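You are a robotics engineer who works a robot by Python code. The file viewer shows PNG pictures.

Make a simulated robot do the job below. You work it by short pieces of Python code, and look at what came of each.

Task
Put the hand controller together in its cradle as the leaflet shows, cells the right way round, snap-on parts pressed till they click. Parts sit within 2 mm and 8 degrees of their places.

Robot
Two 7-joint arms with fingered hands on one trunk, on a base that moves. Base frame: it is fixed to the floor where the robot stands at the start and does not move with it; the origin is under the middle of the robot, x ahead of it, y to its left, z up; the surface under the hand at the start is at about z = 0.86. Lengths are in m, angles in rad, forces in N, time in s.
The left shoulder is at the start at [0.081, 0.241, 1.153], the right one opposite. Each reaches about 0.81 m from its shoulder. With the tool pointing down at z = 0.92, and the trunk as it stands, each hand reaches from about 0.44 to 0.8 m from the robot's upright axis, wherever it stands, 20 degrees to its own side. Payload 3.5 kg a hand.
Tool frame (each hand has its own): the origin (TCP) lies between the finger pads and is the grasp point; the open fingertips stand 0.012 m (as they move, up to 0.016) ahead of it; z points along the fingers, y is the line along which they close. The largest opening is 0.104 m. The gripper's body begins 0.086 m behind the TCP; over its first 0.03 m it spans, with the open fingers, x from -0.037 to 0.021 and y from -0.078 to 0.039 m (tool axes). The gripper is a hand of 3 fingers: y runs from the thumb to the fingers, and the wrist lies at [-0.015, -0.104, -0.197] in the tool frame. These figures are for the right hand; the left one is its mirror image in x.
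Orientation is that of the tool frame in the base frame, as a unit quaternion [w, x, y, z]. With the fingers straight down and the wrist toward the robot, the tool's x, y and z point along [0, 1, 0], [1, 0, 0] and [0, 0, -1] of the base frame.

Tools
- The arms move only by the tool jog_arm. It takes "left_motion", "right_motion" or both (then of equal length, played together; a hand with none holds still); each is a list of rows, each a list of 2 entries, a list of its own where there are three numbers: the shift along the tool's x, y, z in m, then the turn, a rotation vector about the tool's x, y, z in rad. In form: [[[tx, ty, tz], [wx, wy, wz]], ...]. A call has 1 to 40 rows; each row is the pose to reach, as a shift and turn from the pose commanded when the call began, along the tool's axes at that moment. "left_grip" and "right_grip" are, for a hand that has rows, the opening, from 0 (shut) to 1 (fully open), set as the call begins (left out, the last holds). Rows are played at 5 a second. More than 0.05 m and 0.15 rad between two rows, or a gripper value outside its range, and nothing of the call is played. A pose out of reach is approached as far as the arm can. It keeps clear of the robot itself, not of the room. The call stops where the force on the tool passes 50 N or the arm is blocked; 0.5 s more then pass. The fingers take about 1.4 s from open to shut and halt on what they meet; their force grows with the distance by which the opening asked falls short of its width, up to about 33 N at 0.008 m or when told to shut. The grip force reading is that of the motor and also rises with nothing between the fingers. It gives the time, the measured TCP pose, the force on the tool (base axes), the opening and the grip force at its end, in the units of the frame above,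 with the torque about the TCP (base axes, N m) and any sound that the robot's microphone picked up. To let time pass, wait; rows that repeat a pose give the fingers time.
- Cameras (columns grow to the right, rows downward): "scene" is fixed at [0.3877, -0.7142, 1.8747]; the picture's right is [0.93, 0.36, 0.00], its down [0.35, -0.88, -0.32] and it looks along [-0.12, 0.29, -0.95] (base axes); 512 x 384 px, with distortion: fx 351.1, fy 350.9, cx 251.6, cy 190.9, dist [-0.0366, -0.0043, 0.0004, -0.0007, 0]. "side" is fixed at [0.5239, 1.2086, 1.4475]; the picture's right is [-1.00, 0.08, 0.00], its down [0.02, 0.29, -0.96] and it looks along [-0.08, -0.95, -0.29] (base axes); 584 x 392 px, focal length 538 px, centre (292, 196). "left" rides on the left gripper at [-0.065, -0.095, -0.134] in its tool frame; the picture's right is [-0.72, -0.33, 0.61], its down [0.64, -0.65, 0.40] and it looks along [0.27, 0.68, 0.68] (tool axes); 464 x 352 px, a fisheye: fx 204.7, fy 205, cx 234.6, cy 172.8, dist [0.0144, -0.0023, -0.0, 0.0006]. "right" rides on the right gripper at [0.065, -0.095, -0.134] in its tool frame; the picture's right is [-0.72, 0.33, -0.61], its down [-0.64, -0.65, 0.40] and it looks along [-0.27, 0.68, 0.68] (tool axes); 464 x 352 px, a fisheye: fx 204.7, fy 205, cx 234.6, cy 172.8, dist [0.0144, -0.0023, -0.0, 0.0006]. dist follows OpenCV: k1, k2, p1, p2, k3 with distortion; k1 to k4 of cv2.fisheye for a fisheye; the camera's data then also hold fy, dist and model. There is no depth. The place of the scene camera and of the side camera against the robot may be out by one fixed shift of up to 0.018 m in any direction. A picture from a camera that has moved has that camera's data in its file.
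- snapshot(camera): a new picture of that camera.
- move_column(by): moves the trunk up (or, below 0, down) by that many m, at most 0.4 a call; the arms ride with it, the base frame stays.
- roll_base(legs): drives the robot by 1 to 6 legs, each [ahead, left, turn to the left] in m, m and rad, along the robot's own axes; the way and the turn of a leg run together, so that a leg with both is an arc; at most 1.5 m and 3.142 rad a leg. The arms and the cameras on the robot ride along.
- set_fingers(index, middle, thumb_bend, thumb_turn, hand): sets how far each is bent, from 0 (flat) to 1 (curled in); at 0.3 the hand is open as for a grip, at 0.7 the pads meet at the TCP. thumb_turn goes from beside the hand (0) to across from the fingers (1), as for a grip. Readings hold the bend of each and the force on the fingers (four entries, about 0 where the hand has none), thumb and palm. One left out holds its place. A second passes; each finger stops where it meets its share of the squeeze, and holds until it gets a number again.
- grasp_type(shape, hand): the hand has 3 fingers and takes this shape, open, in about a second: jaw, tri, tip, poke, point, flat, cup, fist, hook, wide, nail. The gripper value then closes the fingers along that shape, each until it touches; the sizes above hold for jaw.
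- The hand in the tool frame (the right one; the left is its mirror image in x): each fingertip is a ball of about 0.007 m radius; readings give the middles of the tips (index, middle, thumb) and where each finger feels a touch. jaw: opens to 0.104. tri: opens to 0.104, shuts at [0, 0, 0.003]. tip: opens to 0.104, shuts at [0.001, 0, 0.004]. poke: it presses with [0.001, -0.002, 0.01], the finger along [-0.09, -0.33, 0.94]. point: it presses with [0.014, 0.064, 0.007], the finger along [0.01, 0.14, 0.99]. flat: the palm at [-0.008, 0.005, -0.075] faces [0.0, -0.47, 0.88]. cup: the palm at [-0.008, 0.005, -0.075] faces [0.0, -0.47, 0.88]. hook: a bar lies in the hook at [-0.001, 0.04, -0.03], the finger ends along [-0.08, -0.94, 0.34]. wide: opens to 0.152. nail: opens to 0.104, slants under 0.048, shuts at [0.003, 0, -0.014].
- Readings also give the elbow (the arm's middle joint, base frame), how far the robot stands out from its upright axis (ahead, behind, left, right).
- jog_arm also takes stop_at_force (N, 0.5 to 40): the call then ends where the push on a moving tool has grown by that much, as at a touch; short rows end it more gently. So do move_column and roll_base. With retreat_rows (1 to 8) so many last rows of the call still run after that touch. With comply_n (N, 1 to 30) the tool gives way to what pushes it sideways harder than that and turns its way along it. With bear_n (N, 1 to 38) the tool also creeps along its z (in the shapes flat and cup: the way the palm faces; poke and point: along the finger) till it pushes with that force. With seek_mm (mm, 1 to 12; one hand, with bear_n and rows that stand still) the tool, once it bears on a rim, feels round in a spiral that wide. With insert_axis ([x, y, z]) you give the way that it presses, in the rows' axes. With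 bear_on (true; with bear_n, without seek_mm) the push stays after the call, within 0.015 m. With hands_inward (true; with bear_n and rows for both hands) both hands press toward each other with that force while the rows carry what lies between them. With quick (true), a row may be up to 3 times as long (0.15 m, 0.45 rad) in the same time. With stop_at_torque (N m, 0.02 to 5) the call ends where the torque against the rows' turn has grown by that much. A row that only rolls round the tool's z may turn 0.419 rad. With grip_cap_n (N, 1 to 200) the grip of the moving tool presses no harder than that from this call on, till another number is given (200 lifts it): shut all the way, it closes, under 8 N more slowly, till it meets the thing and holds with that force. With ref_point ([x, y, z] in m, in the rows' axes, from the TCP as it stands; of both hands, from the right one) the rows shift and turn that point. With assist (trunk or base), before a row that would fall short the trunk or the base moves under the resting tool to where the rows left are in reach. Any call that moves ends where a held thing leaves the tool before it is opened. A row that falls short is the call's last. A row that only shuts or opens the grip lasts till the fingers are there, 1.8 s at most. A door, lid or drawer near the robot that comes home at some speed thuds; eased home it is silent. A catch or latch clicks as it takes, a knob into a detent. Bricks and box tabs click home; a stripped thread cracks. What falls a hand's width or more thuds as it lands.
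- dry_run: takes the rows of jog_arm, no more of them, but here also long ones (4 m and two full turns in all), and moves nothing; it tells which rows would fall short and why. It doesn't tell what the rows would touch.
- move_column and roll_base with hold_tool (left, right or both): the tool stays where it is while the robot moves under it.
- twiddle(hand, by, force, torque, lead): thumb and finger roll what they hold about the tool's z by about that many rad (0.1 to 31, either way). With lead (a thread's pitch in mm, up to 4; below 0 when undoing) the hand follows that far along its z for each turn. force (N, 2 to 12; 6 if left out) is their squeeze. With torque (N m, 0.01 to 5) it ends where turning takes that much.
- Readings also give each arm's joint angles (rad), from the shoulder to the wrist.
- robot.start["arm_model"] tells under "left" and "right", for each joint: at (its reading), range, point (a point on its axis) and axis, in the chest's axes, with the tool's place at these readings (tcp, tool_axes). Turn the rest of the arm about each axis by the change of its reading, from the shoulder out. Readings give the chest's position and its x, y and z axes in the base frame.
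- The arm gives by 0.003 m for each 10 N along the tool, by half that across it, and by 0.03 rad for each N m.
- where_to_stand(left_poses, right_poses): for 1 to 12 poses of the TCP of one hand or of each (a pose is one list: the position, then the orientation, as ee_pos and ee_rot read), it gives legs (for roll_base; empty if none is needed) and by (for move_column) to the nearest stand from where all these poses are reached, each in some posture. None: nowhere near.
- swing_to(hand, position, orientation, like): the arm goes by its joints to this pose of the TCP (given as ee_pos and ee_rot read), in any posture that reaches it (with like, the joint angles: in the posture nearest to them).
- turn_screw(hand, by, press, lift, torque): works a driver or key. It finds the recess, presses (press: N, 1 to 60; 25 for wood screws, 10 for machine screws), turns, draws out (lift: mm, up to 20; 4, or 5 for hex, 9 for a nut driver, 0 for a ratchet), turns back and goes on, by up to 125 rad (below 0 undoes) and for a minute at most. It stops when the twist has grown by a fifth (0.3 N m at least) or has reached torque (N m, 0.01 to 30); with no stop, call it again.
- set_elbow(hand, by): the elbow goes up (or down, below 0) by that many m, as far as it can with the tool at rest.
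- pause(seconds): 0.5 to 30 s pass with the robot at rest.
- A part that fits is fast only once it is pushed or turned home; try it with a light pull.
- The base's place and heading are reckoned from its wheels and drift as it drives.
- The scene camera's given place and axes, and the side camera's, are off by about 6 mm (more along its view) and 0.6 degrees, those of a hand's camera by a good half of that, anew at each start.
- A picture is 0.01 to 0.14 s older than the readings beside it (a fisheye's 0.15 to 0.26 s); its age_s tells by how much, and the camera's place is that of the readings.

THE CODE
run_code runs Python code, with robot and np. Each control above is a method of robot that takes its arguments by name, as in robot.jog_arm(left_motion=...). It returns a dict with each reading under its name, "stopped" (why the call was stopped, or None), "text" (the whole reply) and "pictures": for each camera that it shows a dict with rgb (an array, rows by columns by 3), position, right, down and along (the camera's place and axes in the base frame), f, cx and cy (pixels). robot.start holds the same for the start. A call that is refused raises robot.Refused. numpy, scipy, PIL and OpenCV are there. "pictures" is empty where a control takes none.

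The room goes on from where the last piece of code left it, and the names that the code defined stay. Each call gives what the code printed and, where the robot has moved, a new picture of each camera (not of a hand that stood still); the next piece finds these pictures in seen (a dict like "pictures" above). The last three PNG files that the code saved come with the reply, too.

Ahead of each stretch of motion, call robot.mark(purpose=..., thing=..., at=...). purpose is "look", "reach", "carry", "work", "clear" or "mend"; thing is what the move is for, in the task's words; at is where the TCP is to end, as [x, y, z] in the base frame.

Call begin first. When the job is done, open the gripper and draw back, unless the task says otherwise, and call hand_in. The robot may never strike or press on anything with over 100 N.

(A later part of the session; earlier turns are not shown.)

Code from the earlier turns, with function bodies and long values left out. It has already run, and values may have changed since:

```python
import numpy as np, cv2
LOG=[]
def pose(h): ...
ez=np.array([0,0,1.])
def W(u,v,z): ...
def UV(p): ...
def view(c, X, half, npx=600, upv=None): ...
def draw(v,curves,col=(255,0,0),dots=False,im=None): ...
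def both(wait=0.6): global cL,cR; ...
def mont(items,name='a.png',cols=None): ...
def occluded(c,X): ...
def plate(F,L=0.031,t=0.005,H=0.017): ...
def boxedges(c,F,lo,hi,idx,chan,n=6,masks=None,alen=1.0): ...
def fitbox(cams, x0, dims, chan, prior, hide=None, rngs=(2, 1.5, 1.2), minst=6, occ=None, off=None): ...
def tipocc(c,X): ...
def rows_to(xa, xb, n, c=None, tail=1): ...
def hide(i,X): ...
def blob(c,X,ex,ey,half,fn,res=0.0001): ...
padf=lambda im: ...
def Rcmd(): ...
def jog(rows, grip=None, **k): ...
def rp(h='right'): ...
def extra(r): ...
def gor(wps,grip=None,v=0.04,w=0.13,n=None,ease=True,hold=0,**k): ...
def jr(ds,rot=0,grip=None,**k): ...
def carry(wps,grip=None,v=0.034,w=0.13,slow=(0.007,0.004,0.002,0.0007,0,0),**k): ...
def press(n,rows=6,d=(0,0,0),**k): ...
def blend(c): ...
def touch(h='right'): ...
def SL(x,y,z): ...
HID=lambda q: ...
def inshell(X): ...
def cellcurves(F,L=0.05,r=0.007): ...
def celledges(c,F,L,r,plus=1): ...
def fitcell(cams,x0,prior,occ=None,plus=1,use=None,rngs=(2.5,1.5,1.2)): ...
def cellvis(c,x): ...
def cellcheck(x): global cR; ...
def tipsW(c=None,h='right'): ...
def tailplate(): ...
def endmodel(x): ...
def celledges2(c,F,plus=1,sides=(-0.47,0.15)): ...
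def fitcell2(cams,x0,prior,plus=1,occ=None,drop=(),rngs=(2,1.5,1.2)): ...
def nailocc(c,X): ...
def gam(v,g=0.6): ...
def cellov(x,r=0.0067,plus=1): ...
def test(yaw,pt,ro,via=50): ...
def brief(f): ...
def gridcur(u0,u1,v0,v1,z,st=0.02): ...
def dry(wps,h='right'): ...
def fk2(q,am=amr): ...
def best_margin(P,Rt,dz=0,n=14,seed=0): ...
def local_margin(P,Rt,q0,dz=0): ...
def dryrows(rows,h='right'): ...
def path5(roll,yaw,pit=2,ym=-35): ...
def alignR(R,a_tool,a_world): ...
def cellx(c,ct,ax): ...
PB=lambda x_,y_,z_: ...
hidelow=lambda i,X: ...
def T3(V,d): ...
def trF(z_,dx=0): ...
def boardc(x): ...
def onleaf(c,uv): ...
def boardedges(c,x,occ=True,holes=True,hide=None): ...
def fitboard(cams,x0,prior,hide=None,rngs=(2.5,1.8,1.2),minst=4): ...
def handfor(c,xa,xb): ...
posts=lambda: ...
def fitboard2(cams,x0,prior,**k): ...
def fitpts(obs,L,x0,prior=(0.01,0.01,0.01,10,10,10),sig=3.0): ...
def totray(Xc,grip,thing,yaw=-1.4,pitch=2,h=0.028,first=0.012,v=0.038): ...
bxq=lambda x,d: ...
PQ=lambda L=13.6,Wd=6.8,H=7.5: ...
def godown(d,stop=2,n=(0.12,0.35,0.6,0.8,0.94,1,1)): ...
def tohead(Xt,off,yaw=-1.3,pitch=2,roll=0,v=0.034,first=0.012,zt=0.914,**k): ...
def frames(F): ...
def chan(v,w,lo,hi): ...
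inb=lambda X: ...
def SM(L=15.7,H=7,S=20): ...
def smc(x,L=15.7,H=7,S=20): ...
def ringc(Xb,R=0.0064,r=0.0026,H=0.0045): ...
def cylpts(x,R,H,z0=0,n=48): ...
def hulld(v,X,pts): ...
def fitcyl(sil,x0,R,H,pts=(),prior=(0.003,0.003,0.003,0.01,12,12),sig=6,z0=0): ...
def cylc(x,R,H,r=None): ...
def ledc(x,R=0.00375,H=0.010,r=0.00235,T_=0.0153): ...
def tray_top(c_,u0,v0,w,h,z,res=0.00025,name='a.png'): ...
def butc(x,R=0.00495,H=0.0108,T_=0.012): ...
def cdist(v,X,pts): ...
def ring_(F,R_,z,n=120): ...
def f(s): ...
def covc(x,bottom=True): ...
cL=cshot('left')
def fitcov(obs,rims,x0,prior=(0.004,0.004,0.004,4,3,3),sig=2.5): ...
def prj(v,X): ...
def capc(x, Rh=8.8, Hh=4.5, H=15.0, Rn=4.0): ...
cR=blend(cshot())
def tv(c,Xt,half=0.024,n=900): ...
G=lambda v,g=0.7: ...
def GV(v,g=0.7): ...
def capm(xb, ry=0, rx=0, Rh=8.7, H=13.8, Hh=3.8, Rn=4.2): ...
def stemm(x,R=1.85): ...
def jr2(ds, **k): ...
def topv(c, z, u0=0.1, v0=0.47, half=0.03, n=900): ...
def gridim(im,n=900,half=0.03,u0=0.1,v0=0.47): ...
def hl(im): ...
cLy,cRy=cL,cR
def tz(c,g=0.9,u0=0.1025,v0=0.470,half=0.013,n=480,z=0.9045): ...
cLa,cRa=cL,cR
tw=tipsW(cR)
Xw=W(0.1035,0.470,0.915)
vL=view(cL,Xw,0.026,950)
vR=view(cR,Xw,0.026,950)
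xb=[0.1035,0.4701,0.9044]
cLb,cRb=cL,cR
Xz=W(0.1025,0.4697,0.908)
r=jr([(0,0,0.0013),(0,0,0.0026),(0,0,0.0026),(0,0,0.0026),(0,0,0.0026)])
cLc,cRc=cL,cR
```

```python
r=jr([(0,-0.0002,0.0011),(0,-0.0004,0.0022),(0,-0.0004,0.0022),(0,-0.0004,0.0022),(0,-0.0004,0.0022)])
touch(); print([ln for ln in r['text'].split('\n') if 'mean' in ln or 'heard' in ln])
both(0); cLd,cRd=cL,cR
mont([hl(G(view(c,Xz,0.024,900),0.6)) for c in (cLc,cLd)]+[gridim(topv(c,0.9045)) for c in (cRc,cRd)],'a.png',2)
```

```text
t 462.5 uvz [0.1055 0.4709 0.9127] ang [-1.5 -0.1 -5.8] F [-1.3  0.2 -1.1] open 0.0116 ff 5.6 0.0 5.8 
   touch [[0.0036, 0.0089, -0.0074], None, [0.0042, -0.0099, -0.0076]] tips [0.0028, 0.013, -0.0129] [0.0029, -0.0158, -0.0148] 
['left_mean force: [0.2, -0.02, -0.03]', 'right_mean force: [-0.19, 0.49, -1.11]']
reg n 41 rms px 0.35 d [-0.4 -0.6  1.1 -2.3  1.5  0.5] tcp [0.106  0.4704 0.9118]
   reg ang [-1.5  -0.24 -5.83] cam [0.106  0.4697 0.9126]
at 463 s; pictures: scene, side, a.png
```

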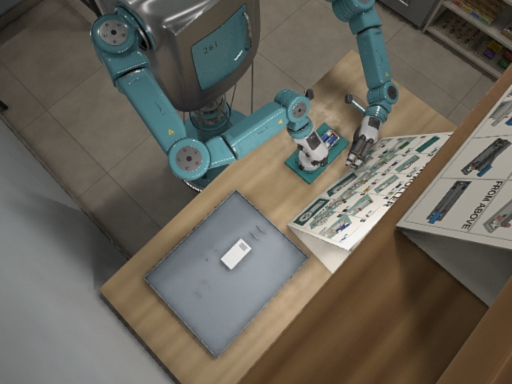

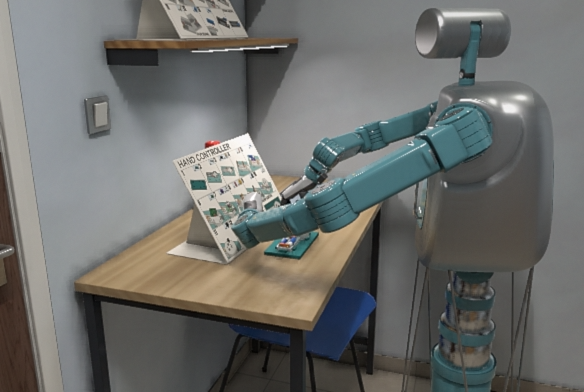

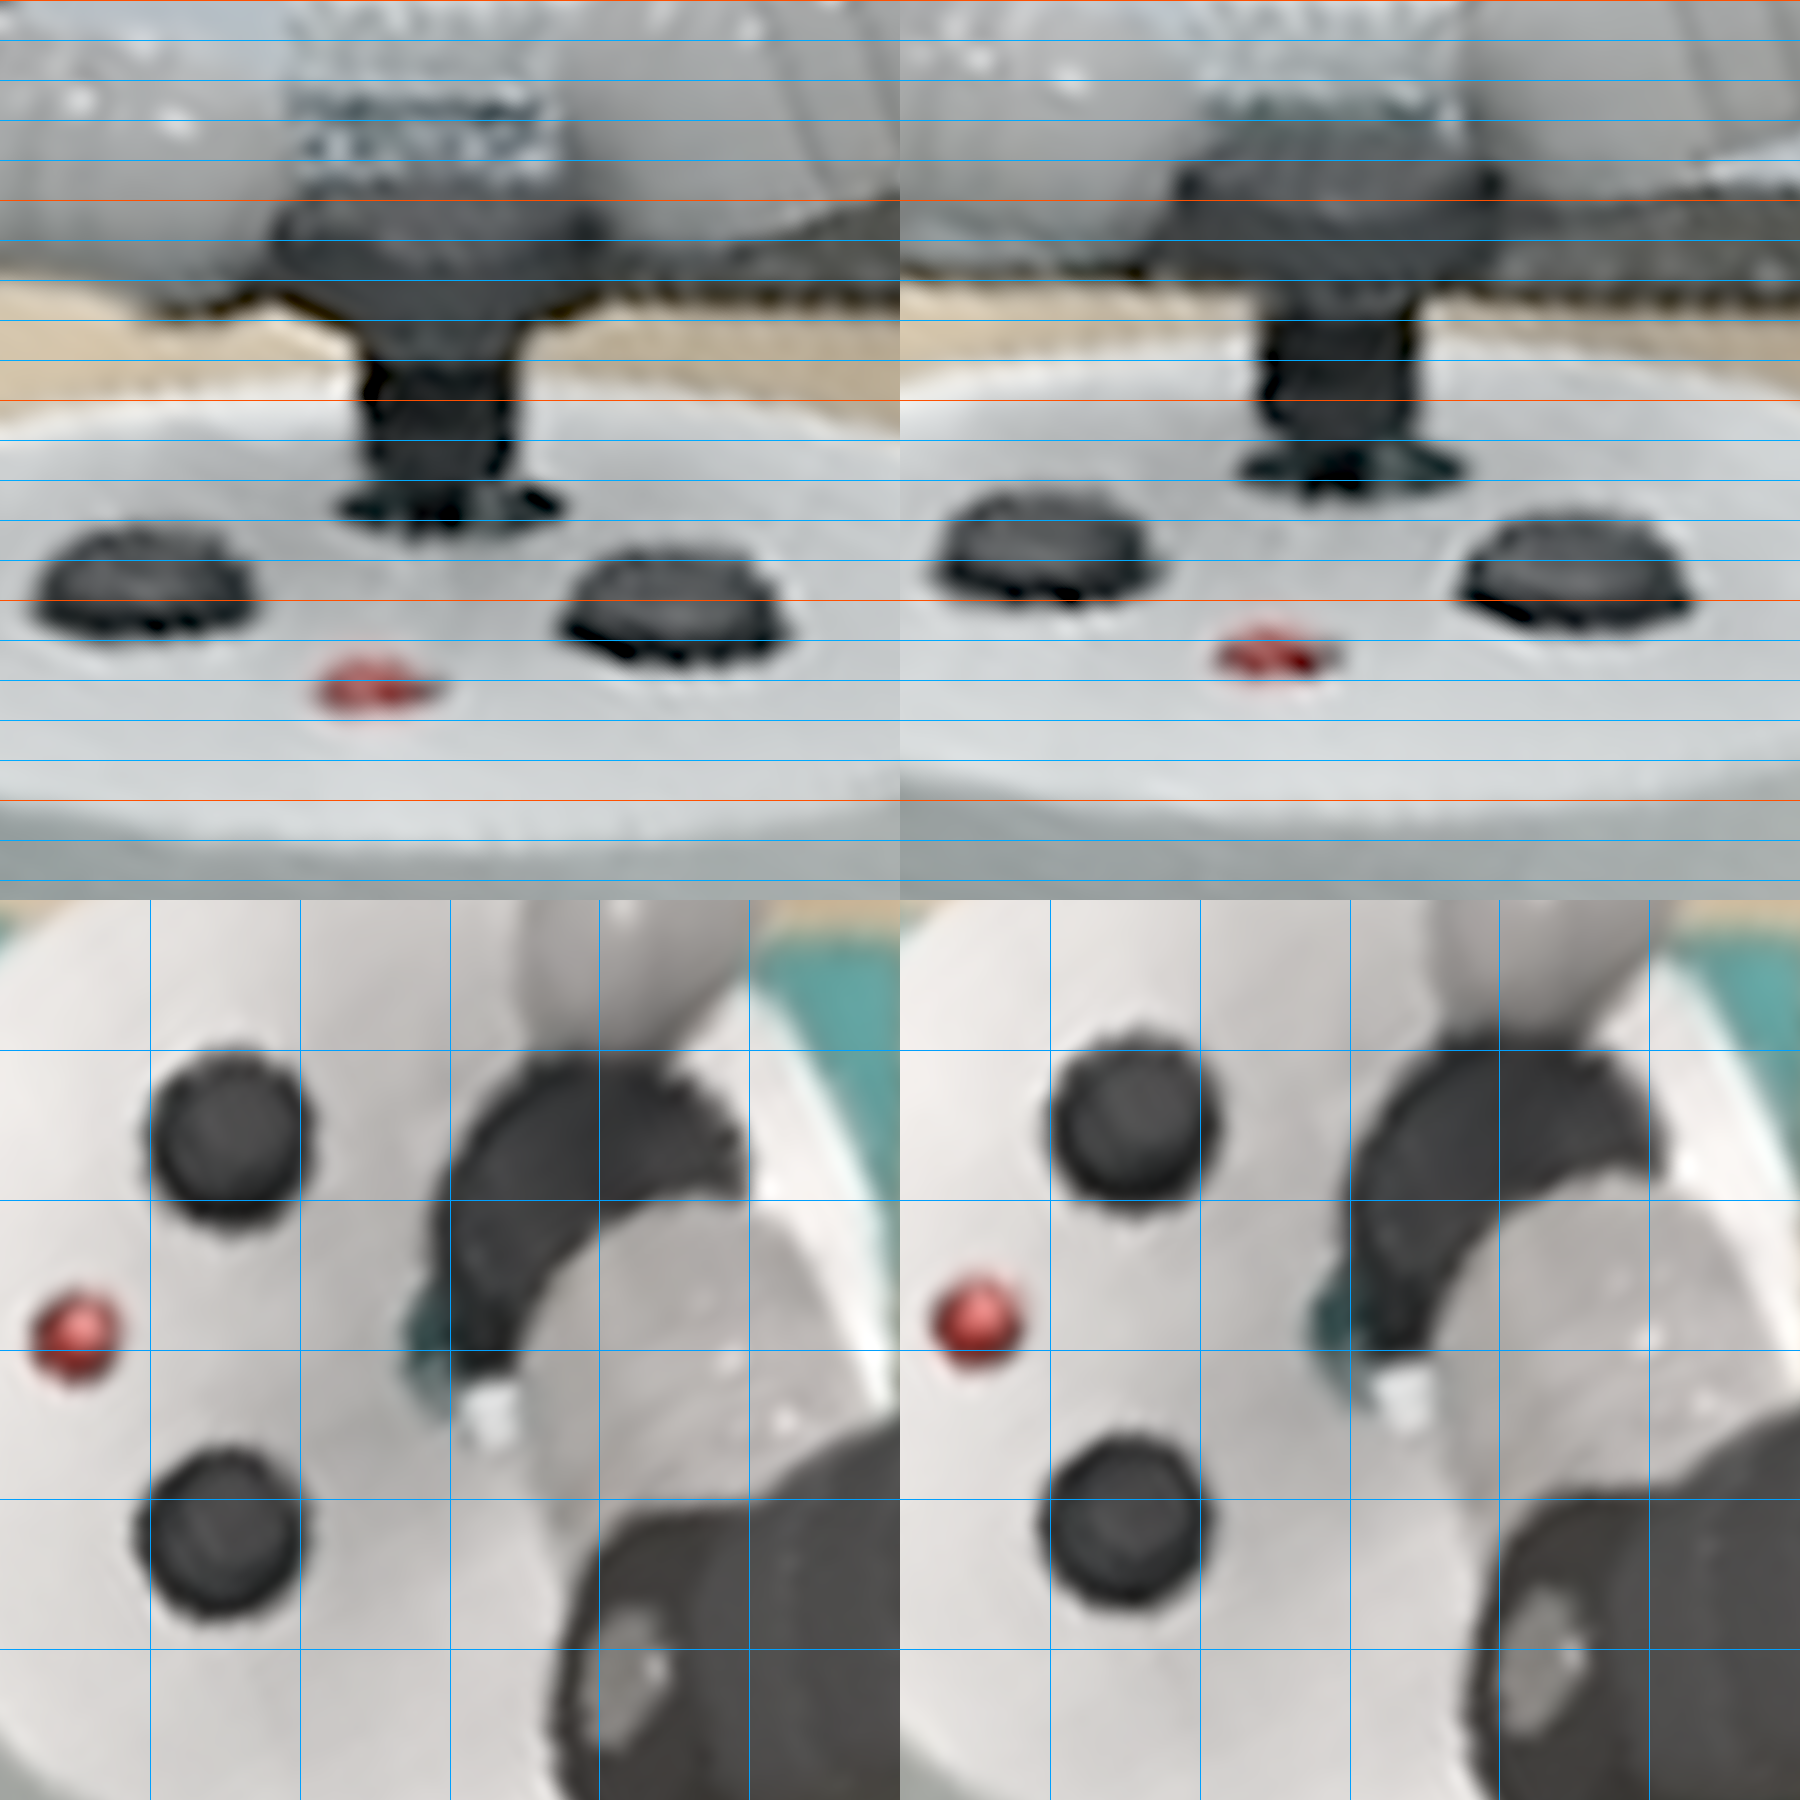

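```python
for L in LOG:
    t=L.get('t',0)
    if 232<t<306 and UV(L['right_ee_pos'])[0]<0.2:
        print(t,L.get('right_shape'),L.get('right_opening'),np.round(UV(L['right_ee_pos']),4),np.round(L.get('right_wrist_force'),1),L.get('right_mean force'),L.get('right_finger forces')[0],[ln for ln in L['text'].split('\n') if 'heard' in ln],'STOP' if L.get('stopped') else '')
print(brief(SM)); print(brief(smc))
```

```text
232.9 nail 0.0037 [0.0138 0.4748 0.8844] [-1.1 -1.9 13.3] [-0.31, -1.84, 11.02] 11.5 [] 
234.0 nail 0.005 [0.0128 0.4731 0.8894] [-0.1 -0.2  1.7] None 1.2 [] 
246.6 nail 0.0328 [0.0957 0.4712 0.8917] [0.2 0.6 0.5] None 6.5 [] 
247.9 nail 0.0328 [0.0941 0.4709 0.8866] [ 0.2  0.2 -0.7] [0.2, -0.41, -0.49] 6.4 [] 
249.5 nail 0.0314 [0.0945 0.473  0.8811] [ 0.1 -0.2  0.3] None 8.9 [] 
251.1 nail 0.0322 [0.0926 0.472  0.8805] [-2.6 -1.4  8.3] [-1.53, -0.73, 7.25] 8.8 [] 
252.0 nail 0.0315 [0.0932 0.4711 0.8812] [ 0.1 -0.1  0.9] None 8.2 [] 
254.1 nail 0.0408 [0.0966 0.4706 0.8988] [-0.9 -0.5 -0.5] None 0.0 [] 
267.9 nail 0.0039 [0.1063 0.4553 0.8884] [-0.7  0.  -0.2] None 4.2 [] 
269.2 nail 0.0038 [0.1059 0.4568 0.8829] [ 1.1 -0.1  1. ] [-0.48, 0.05, 1.08] 4.0 [] 
270.4 nail 0.0038 [0.106  0.4567 0.8829] [ 0.3 -0.5  2.9] [-0.02, 0.27, 2.13] 4.1 [] 
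270.7 nail 0.0038 [0.106  0.4567 0.8829] [0.1 0.3 2.8] None 4.1 [] 
272.8 nail 0.0134 [0.1071 0.4559 0.8966] [-0.2  0.1  0.3] None 0.0 [] 
274.1 nail 0.0134 [0.1089 0.4705 0.8957] [ 0.2  0.  -0.2] None 0.1 [] 
276.3 nail 0.0137 [0.1075 0.471  0.8932] [-1.9  0.7  5.5] [-0.81, 0.1, 5.58] 0.0 ['heard: snap'] 
281.7 nail 0.0139 [0.1068 0.4717 0.8963] [-0.1  1.5  0.1] [0.07, 0.28, 0.13] 0.1 [] 
296.7 nail 0.0003 [0.1055 0.4738 0.9028] [ 0.3 -0.4  0.2] None 4.9 [] 
298.1 nail 0.0003 [0.1056 0.4723 0.8962] [ 0.1 -0.7 -0.7] [-0.05, -0.12, -0.1] 4.9 [] 
299.1 nail 0.0003 [0.1075 0.4732 0.8956] [ 0.3  0.4 -0.6] None 4.9 [] 
300.9 nail 0.0003 [0.1067 0.4738 0.8915] [-1.6  0.3  6.5] [-1.78, -0.19, 5.16] 6.0 ['heard: snap'] 
301.4 nail 0.0003 [0.1067 0.4738 0.8917] [-0.3  0.5  3.6] None 5.2 [] 
303.6 nail 0.0238 [0.1071 0.4746 0.9017] [0.2 0.  0.2] None 0.0 [] 
PQ + NULL L, L H (3) =d, d; update + NULL|self 0 0 S <TUP3> 0 0 H <TUP3> ('st', 'sb') (2) ; d RET;
frame6 + NULL x (1) =F; bxq + NULL x np array + NULL|self L, L H <LIS3> (1) 1000 / (2) circ + NULL F 0 0 S 1000 / (3) 0.00185 (2) circ + NULL F 0 0 H 1000 / (3) 0.00185 (2) np array + NULL|self F 0 0 H 1000 / (3) F 0 0 S 1000 / (3) <LIS2> (1) <LIS3> + RET;
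at 463 s; pictures: none, as the robot has not moved
```

```python
r=jr([(0,0.0,-0.0012),(0,0.0008,-0.0019),(0,0.0022,-0.0019),(0,0.0034,-0.0019),(0,0.0034,-0.0019),(0,0.0034,-0.0019),(0,0.0034,-0.0019)],stop_at_force=2.5)
touch(); print([ln for ln in r['text'].split('\n') if 'mean' in ln or 'heard' in ln])
both(0); cLe,cRe=cL,cR
mont([hl(G(view(c,Xz,0.024,900),0.6)) for c in (cLc,cLe)]+[gridim(topv(c,0.9045)) for c in (cRc,cRe)],'a.png',2)
```

```text
t 464.1 uvz [0.1062 0.4727 0.911 ] ang [-1.5 -0.1 -5.8] F [-0.1 -0.2 -0.8] open 0.0112 ff 5.2 0.1 5.6 
   touch [[0.0042, 0.0081, -0.0081], None, [0.0039, -0.0099, -0.0081]] tips [0.0024, 0.0119, -0.0137] [0.0029, -0.0158, -0.0148] 
['left_mean force: [0.3, 0.1, 0.04]', 'right_mean force: [-0.28, -0.17, -0.88]']
reg n 41 rms px 0.10 d [-0.6 -1.3  0.8 -1.2  0.7  0.1] tcp [0.1062 0.4736 0.9098]
   reg ang [-1.49 -0.24 -5.79] cam [0.107  0.4725 0.9103]
at 464 s; pictures: scene, side, a.png
```

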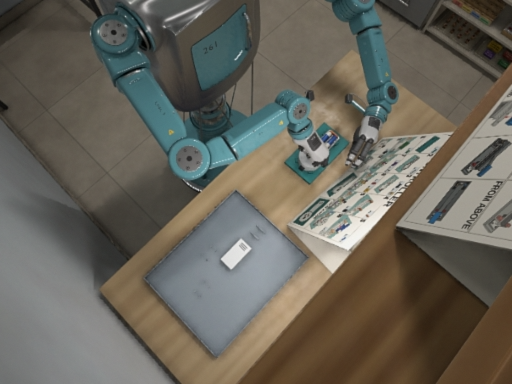

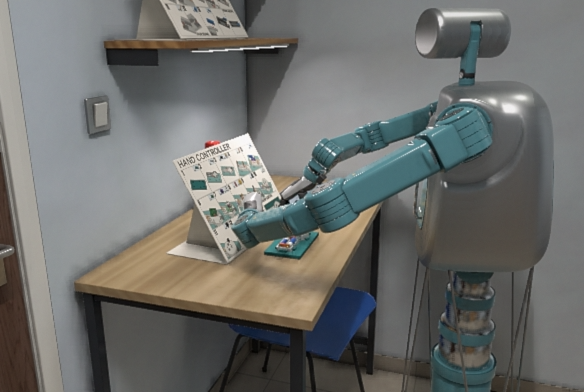

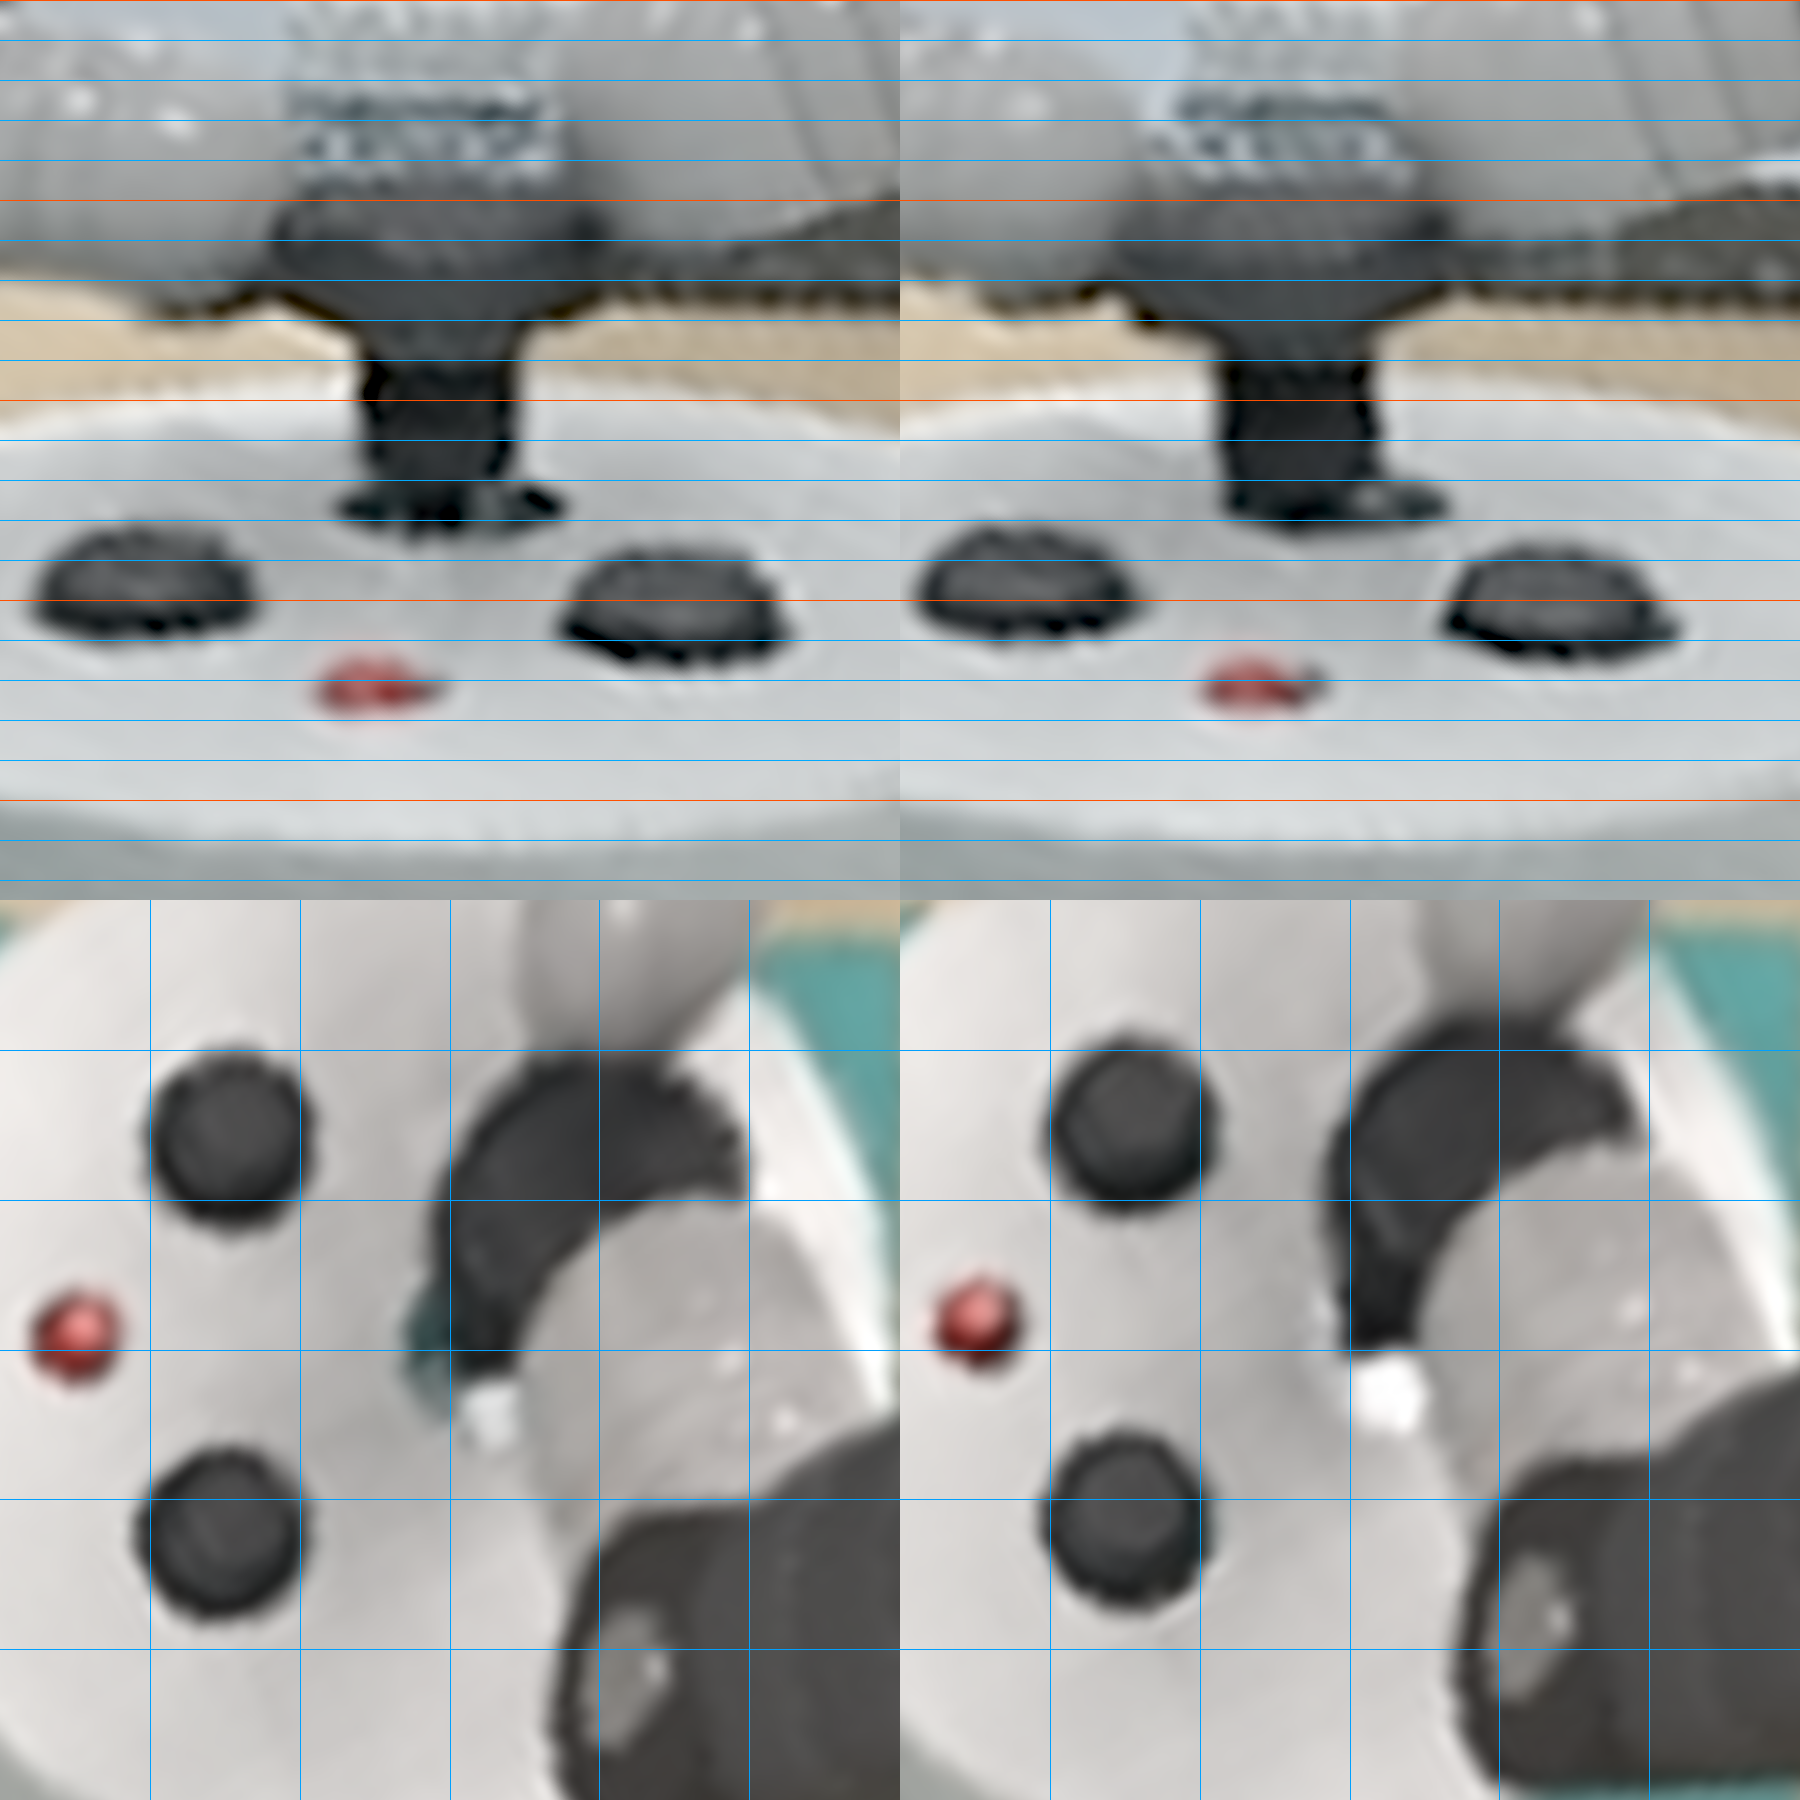

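```python
r=jr2([(0,-0.0012,0,0.5),(0,-0.0024,-0.0002,1.0),(0,-0.0025,-0.001,1.0),(0,-0.0025,-0.002,1.0),(0,-0.0025,-0.003,1.0),(0,-0.0025,-0.004,1.0),(0,-0.0025,-0.004,1.0),(0,-0.0025,-0.004,1.0),(0,-0.0025,-0.004,1.0)],stop_at_force=3.5)
touch(); print([ln for ln in r['text'].split('\n') if 'mean' in ln or 'heard' in ln])
both(0); cLf,cRf=cL,cR
mont([hl(G(view(c,Xz,0.024,900),0.6)) for c in (cLa,cLf)]+[gridim(topv(c,0.9045)) for c in (cRa,cRf)],'a.png',2)
```

```text
t 466.2 uvz [0.1051 0.4697 0.9093] ang [-1.6 -0.1 -5. ] F [0.1 0.7 2. ] open 0.0115 ff 6.8 0.0 6.9 STOP
   | stopped in row 8 (right hand): the force on the tool changed by as much as was asked; the commanded pose now lies on the row's line, as far along as t
   touch [[0.0045, 0.0076, -0.0075], None, [0.0037, -0.0101, -0.0081]] tips [0.0024, 0.0119, -0.0137] [0.0029, -0.0158, -0.0148] 
['left_mean force: [0.17, -0.4, -0.6]', 'right_mean force: [-0.22, 0.49, 3.46]']
reg n 41 rms px 0.09 d [-0.8 -0.   0.5 -0.9 -1.   1.2] tcp [0.1063 0.4708 0.908 ]
   reg ang [-1.48 -0.2  -5.09] cam [0.1068 0.471  0.909 ]
at 466 s; pictures: scene, side, a.png
```

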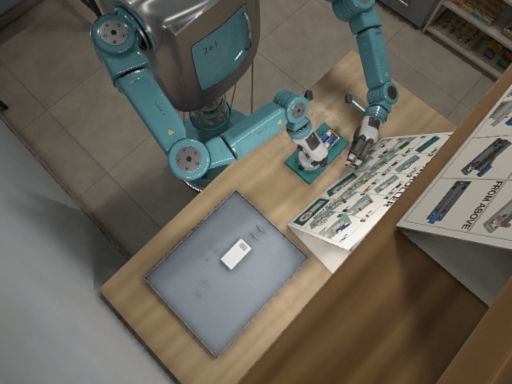

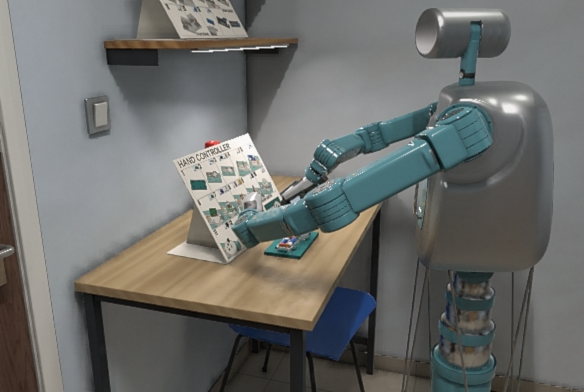

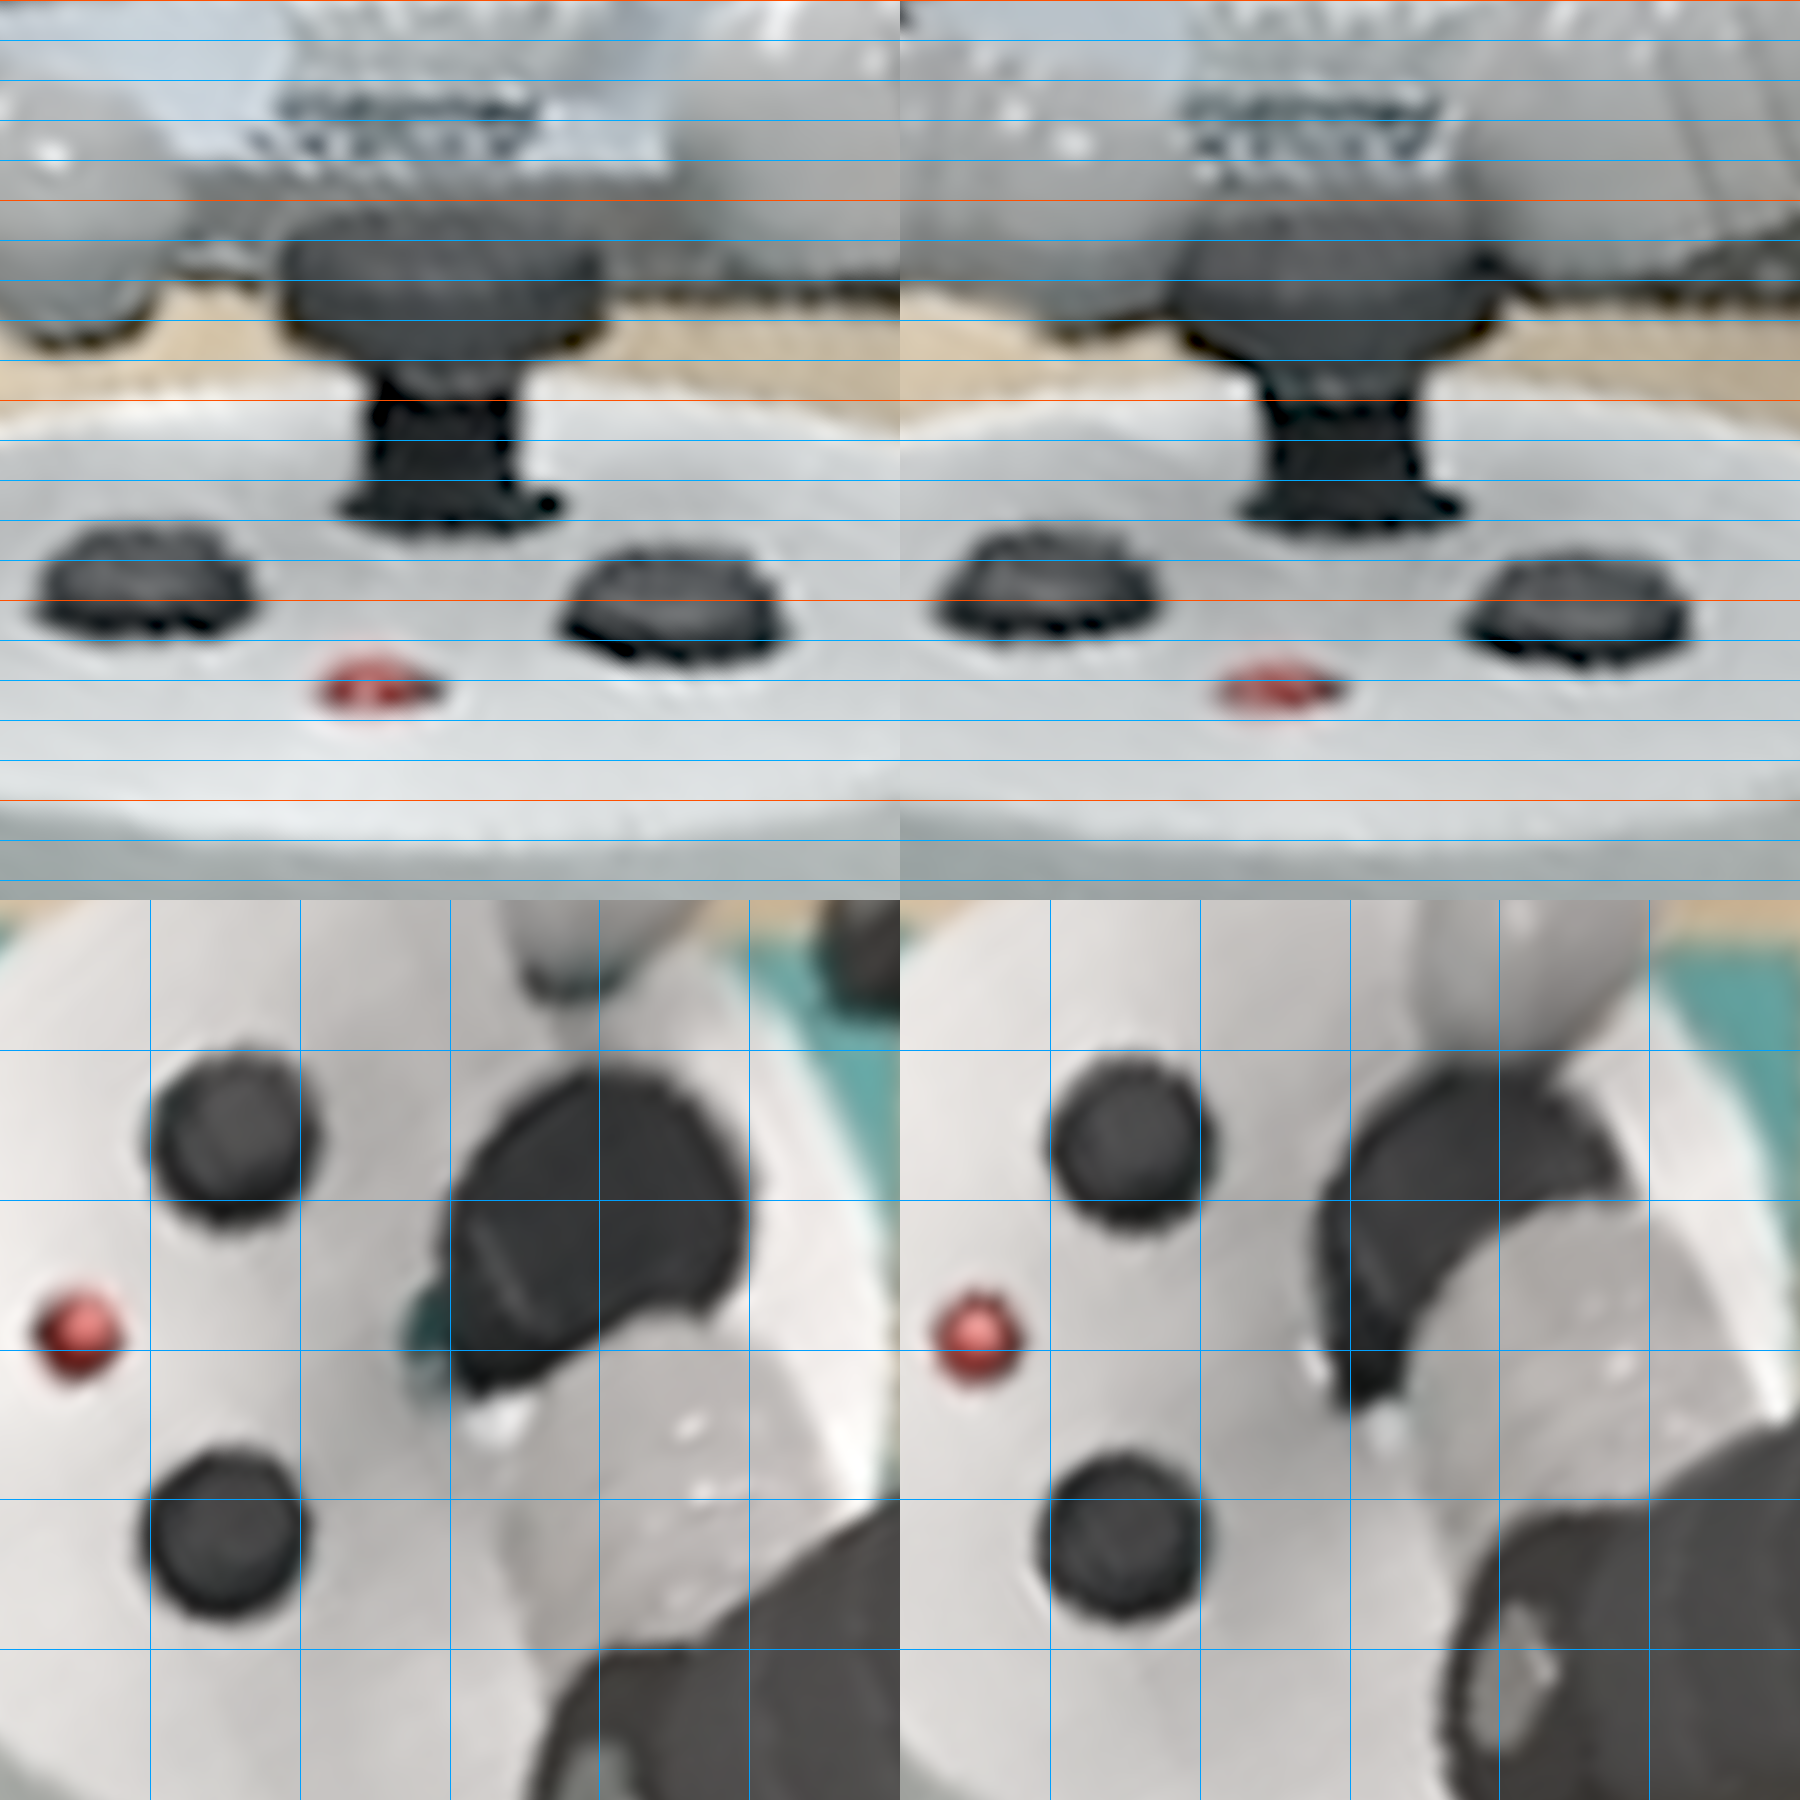

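```python
r=press(7,rows=7,d=(0.0005,-0.0007,0))
touch(); print([ln for ln in r['text'].split('\n') if 'mean' in ln or 'heard' in ln])
both(0); cLg,cRg=cL,cR
mont([hl(G(view(c,Xz,0.024,900),0.6)) for c in (cLy,cLg)]+[gridim(topv(c,0.9045)) for c in (cRy,cRg)],'a.png',2)
```

```text
t 467.7 uvz [0.1055 0.4688 0.908 ] ang [-1.4 -0.3 -4.8] F [0.5 0.3 6.9] open 0.0121 ff 8.8 0.0 9.3 
   touch [[0.0038, 0.008, -0.008], None, [0.0042, -0.0101, -0.0081]] tips [0.0026, 0.0125, -0.0134] [0.0029, -0.0158, -0.0148] 
['left_mean force: [-0.27, 0.0, -0.01]', 'right_mean force: [-0.31, 0.05, 6.02]']
reg n 41 rms px 0.08 d [-0.3  0.1  0.7 -0.5 -0.4  0.3] tcp [0.106  0.4703 0.907 ]
   reg ang [-1.45 -0.34 -4.95] cam [0.1059 0.4701 0.9078]
at 468 s; pictures: scene, side, a.png
```

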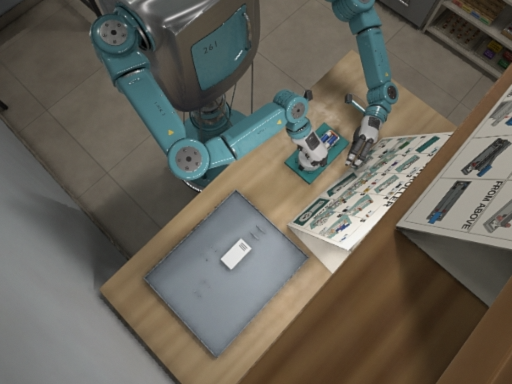

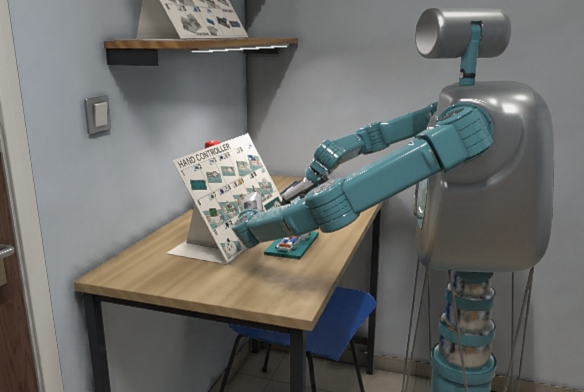

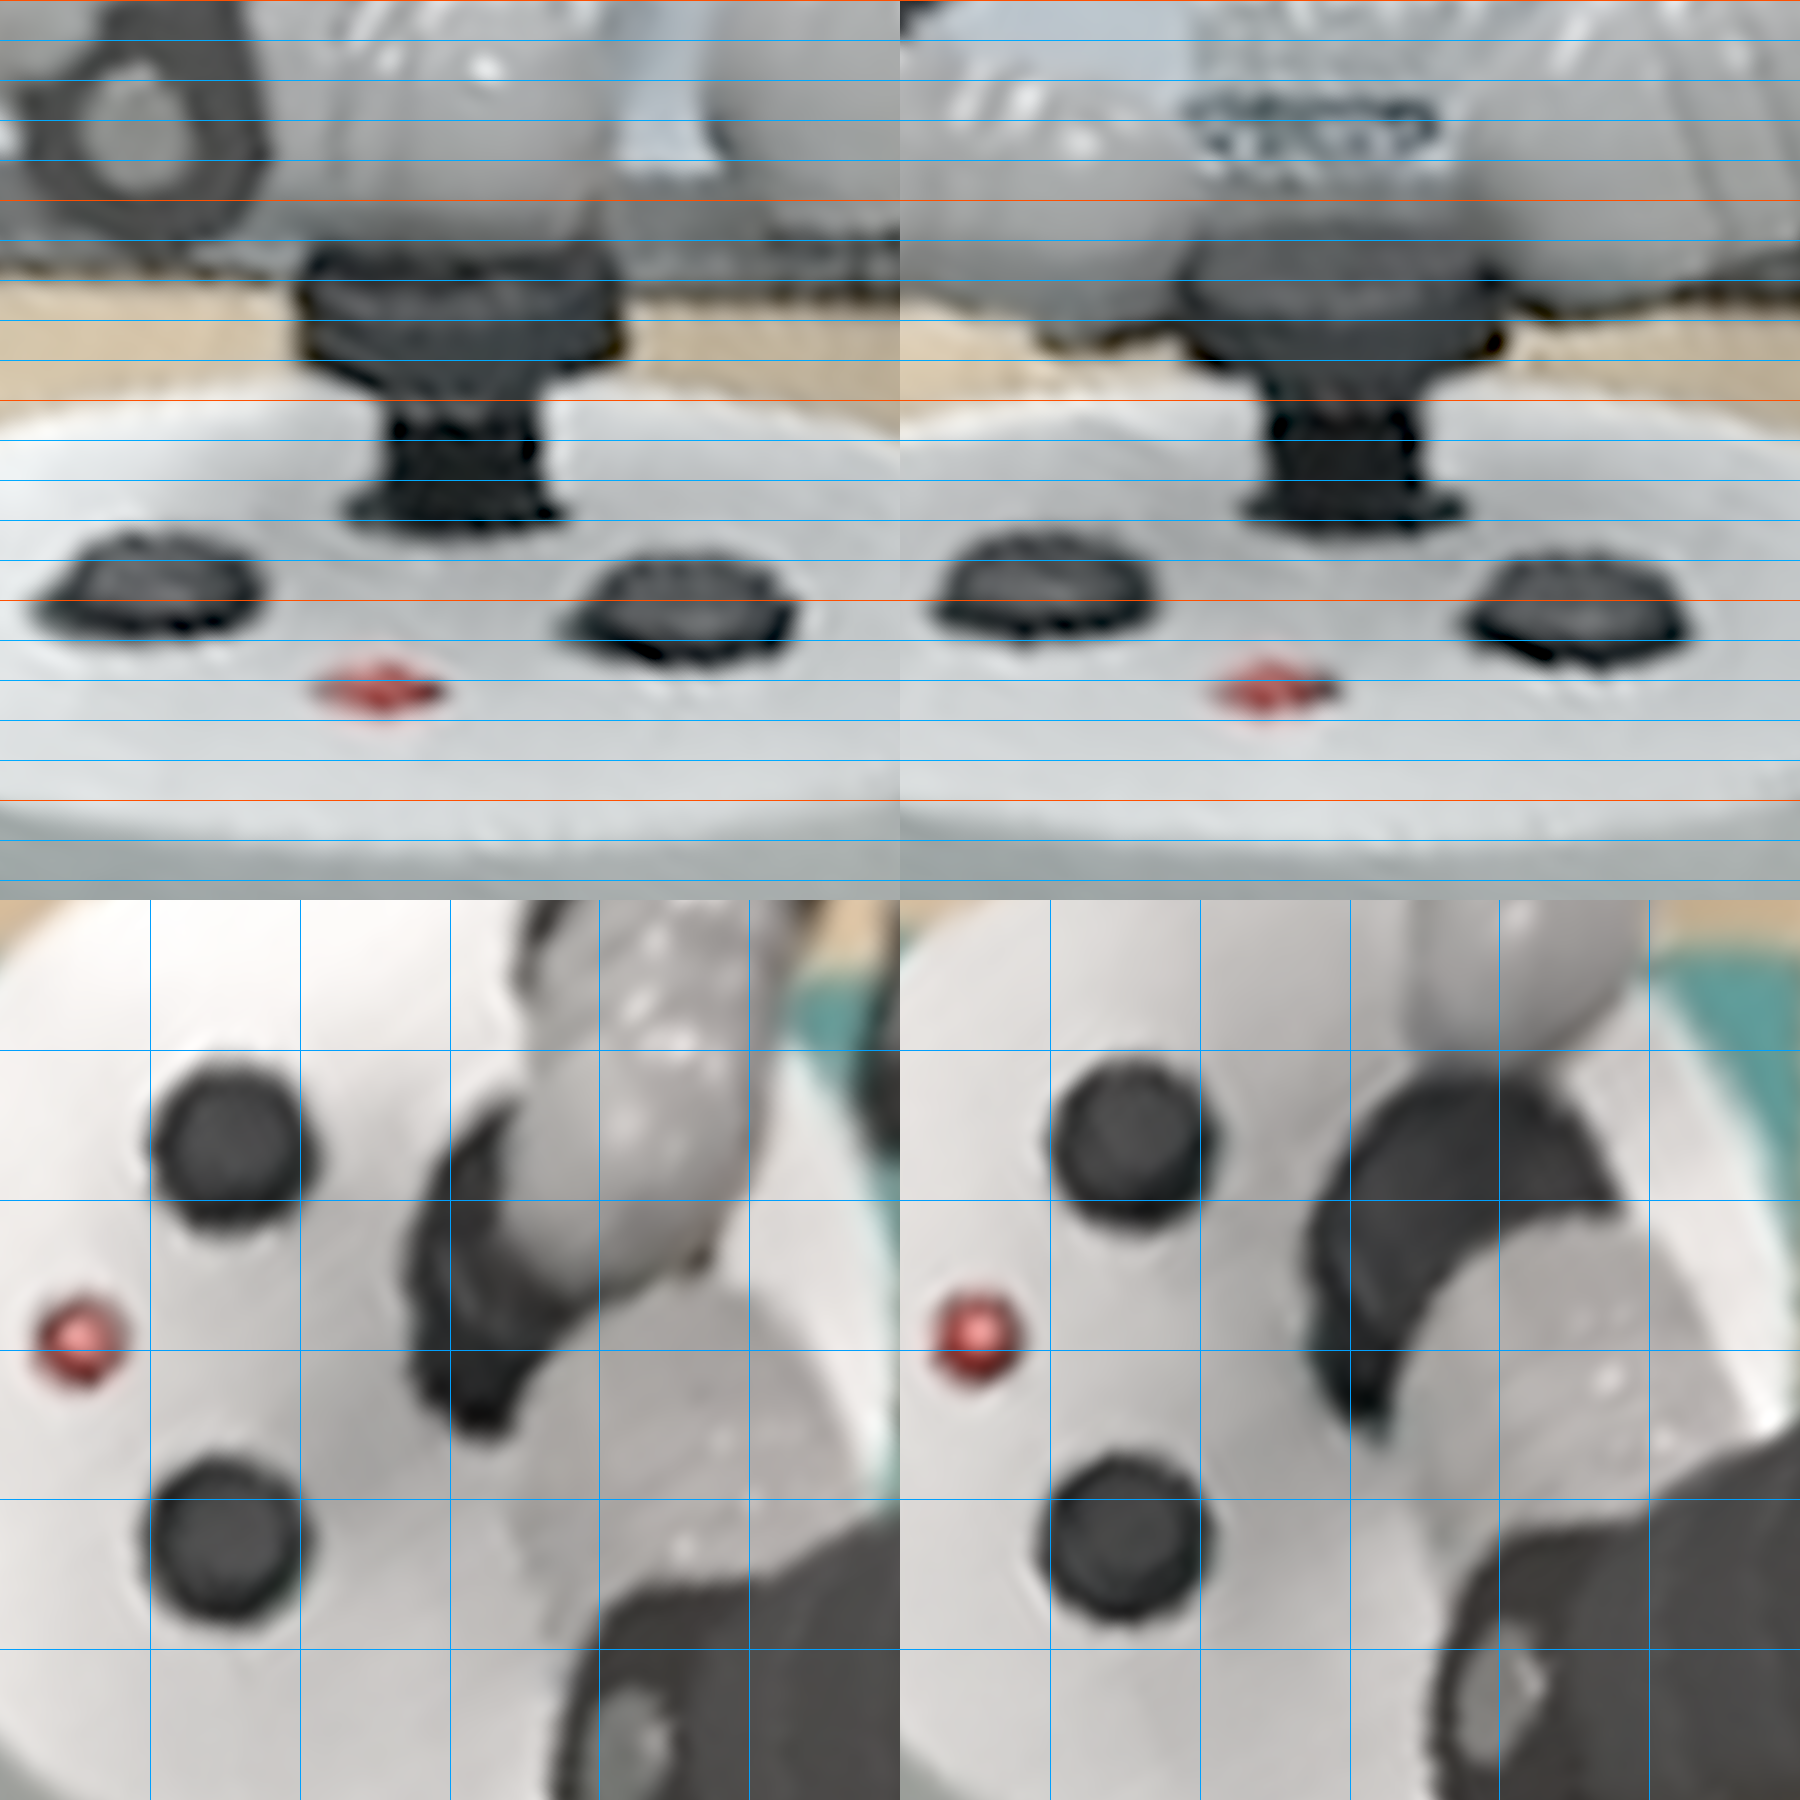

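```python
def pressd(n,ds,**k):
    p,R=pose('right')
    return jr(ds,bear_n=n,insert_axis=(np.array(R).T@(-ez)).tolist(),**k)
r=pressd(8,[(0.0004,-0.0001,0),(0.0008,-0.0002,0),(0.0012,-0.0003,0)]+[(0.0012,-0.0003,0)]*3)
touch(); print([ln for ln in r['text'].split('\n') if 'mean' in ln or 'heard' in ln])
both(0); cLh,cRh=cL,cR
mont([hl(G(view(c,Xz,0.024,900),0.6)) for c in (cLg,cLh)]+[gridim(topv(c,0.9045)) for c in (cRg,cRh)],'a.png',2)
```

```text
t 469.1 uvz [0.1064 0.4696 0.9072] ang [-1.4 -0.3 -4.9] F [-0.9 -0.6  8. ] open 0.0122 ff 9.3 0.0 9.8 
   touch [[0.0043, 0.0083, -0.0085], None, [0.004, -0.0101, -0.008]] tips [0.0026, 0.0125, -0.0134] [0.0029, -0.0158, -0.0148] 
['left_mean force: [0.17, -0.18, -0.05]', 'right_mean force: [-0.28, 0.49, 7.52]']
reg n 41 rms px 0.08 d [-0.1  0.4  0.6 -2.5 -0.6 -0.1] tcp [0.1067 0.4708 0.9067]
   reg ang [-1.37 -0.4  -4.84] cam [0.1062 0.4712 0.9075]
at 469 s; pictures: scene, side, a.png
```

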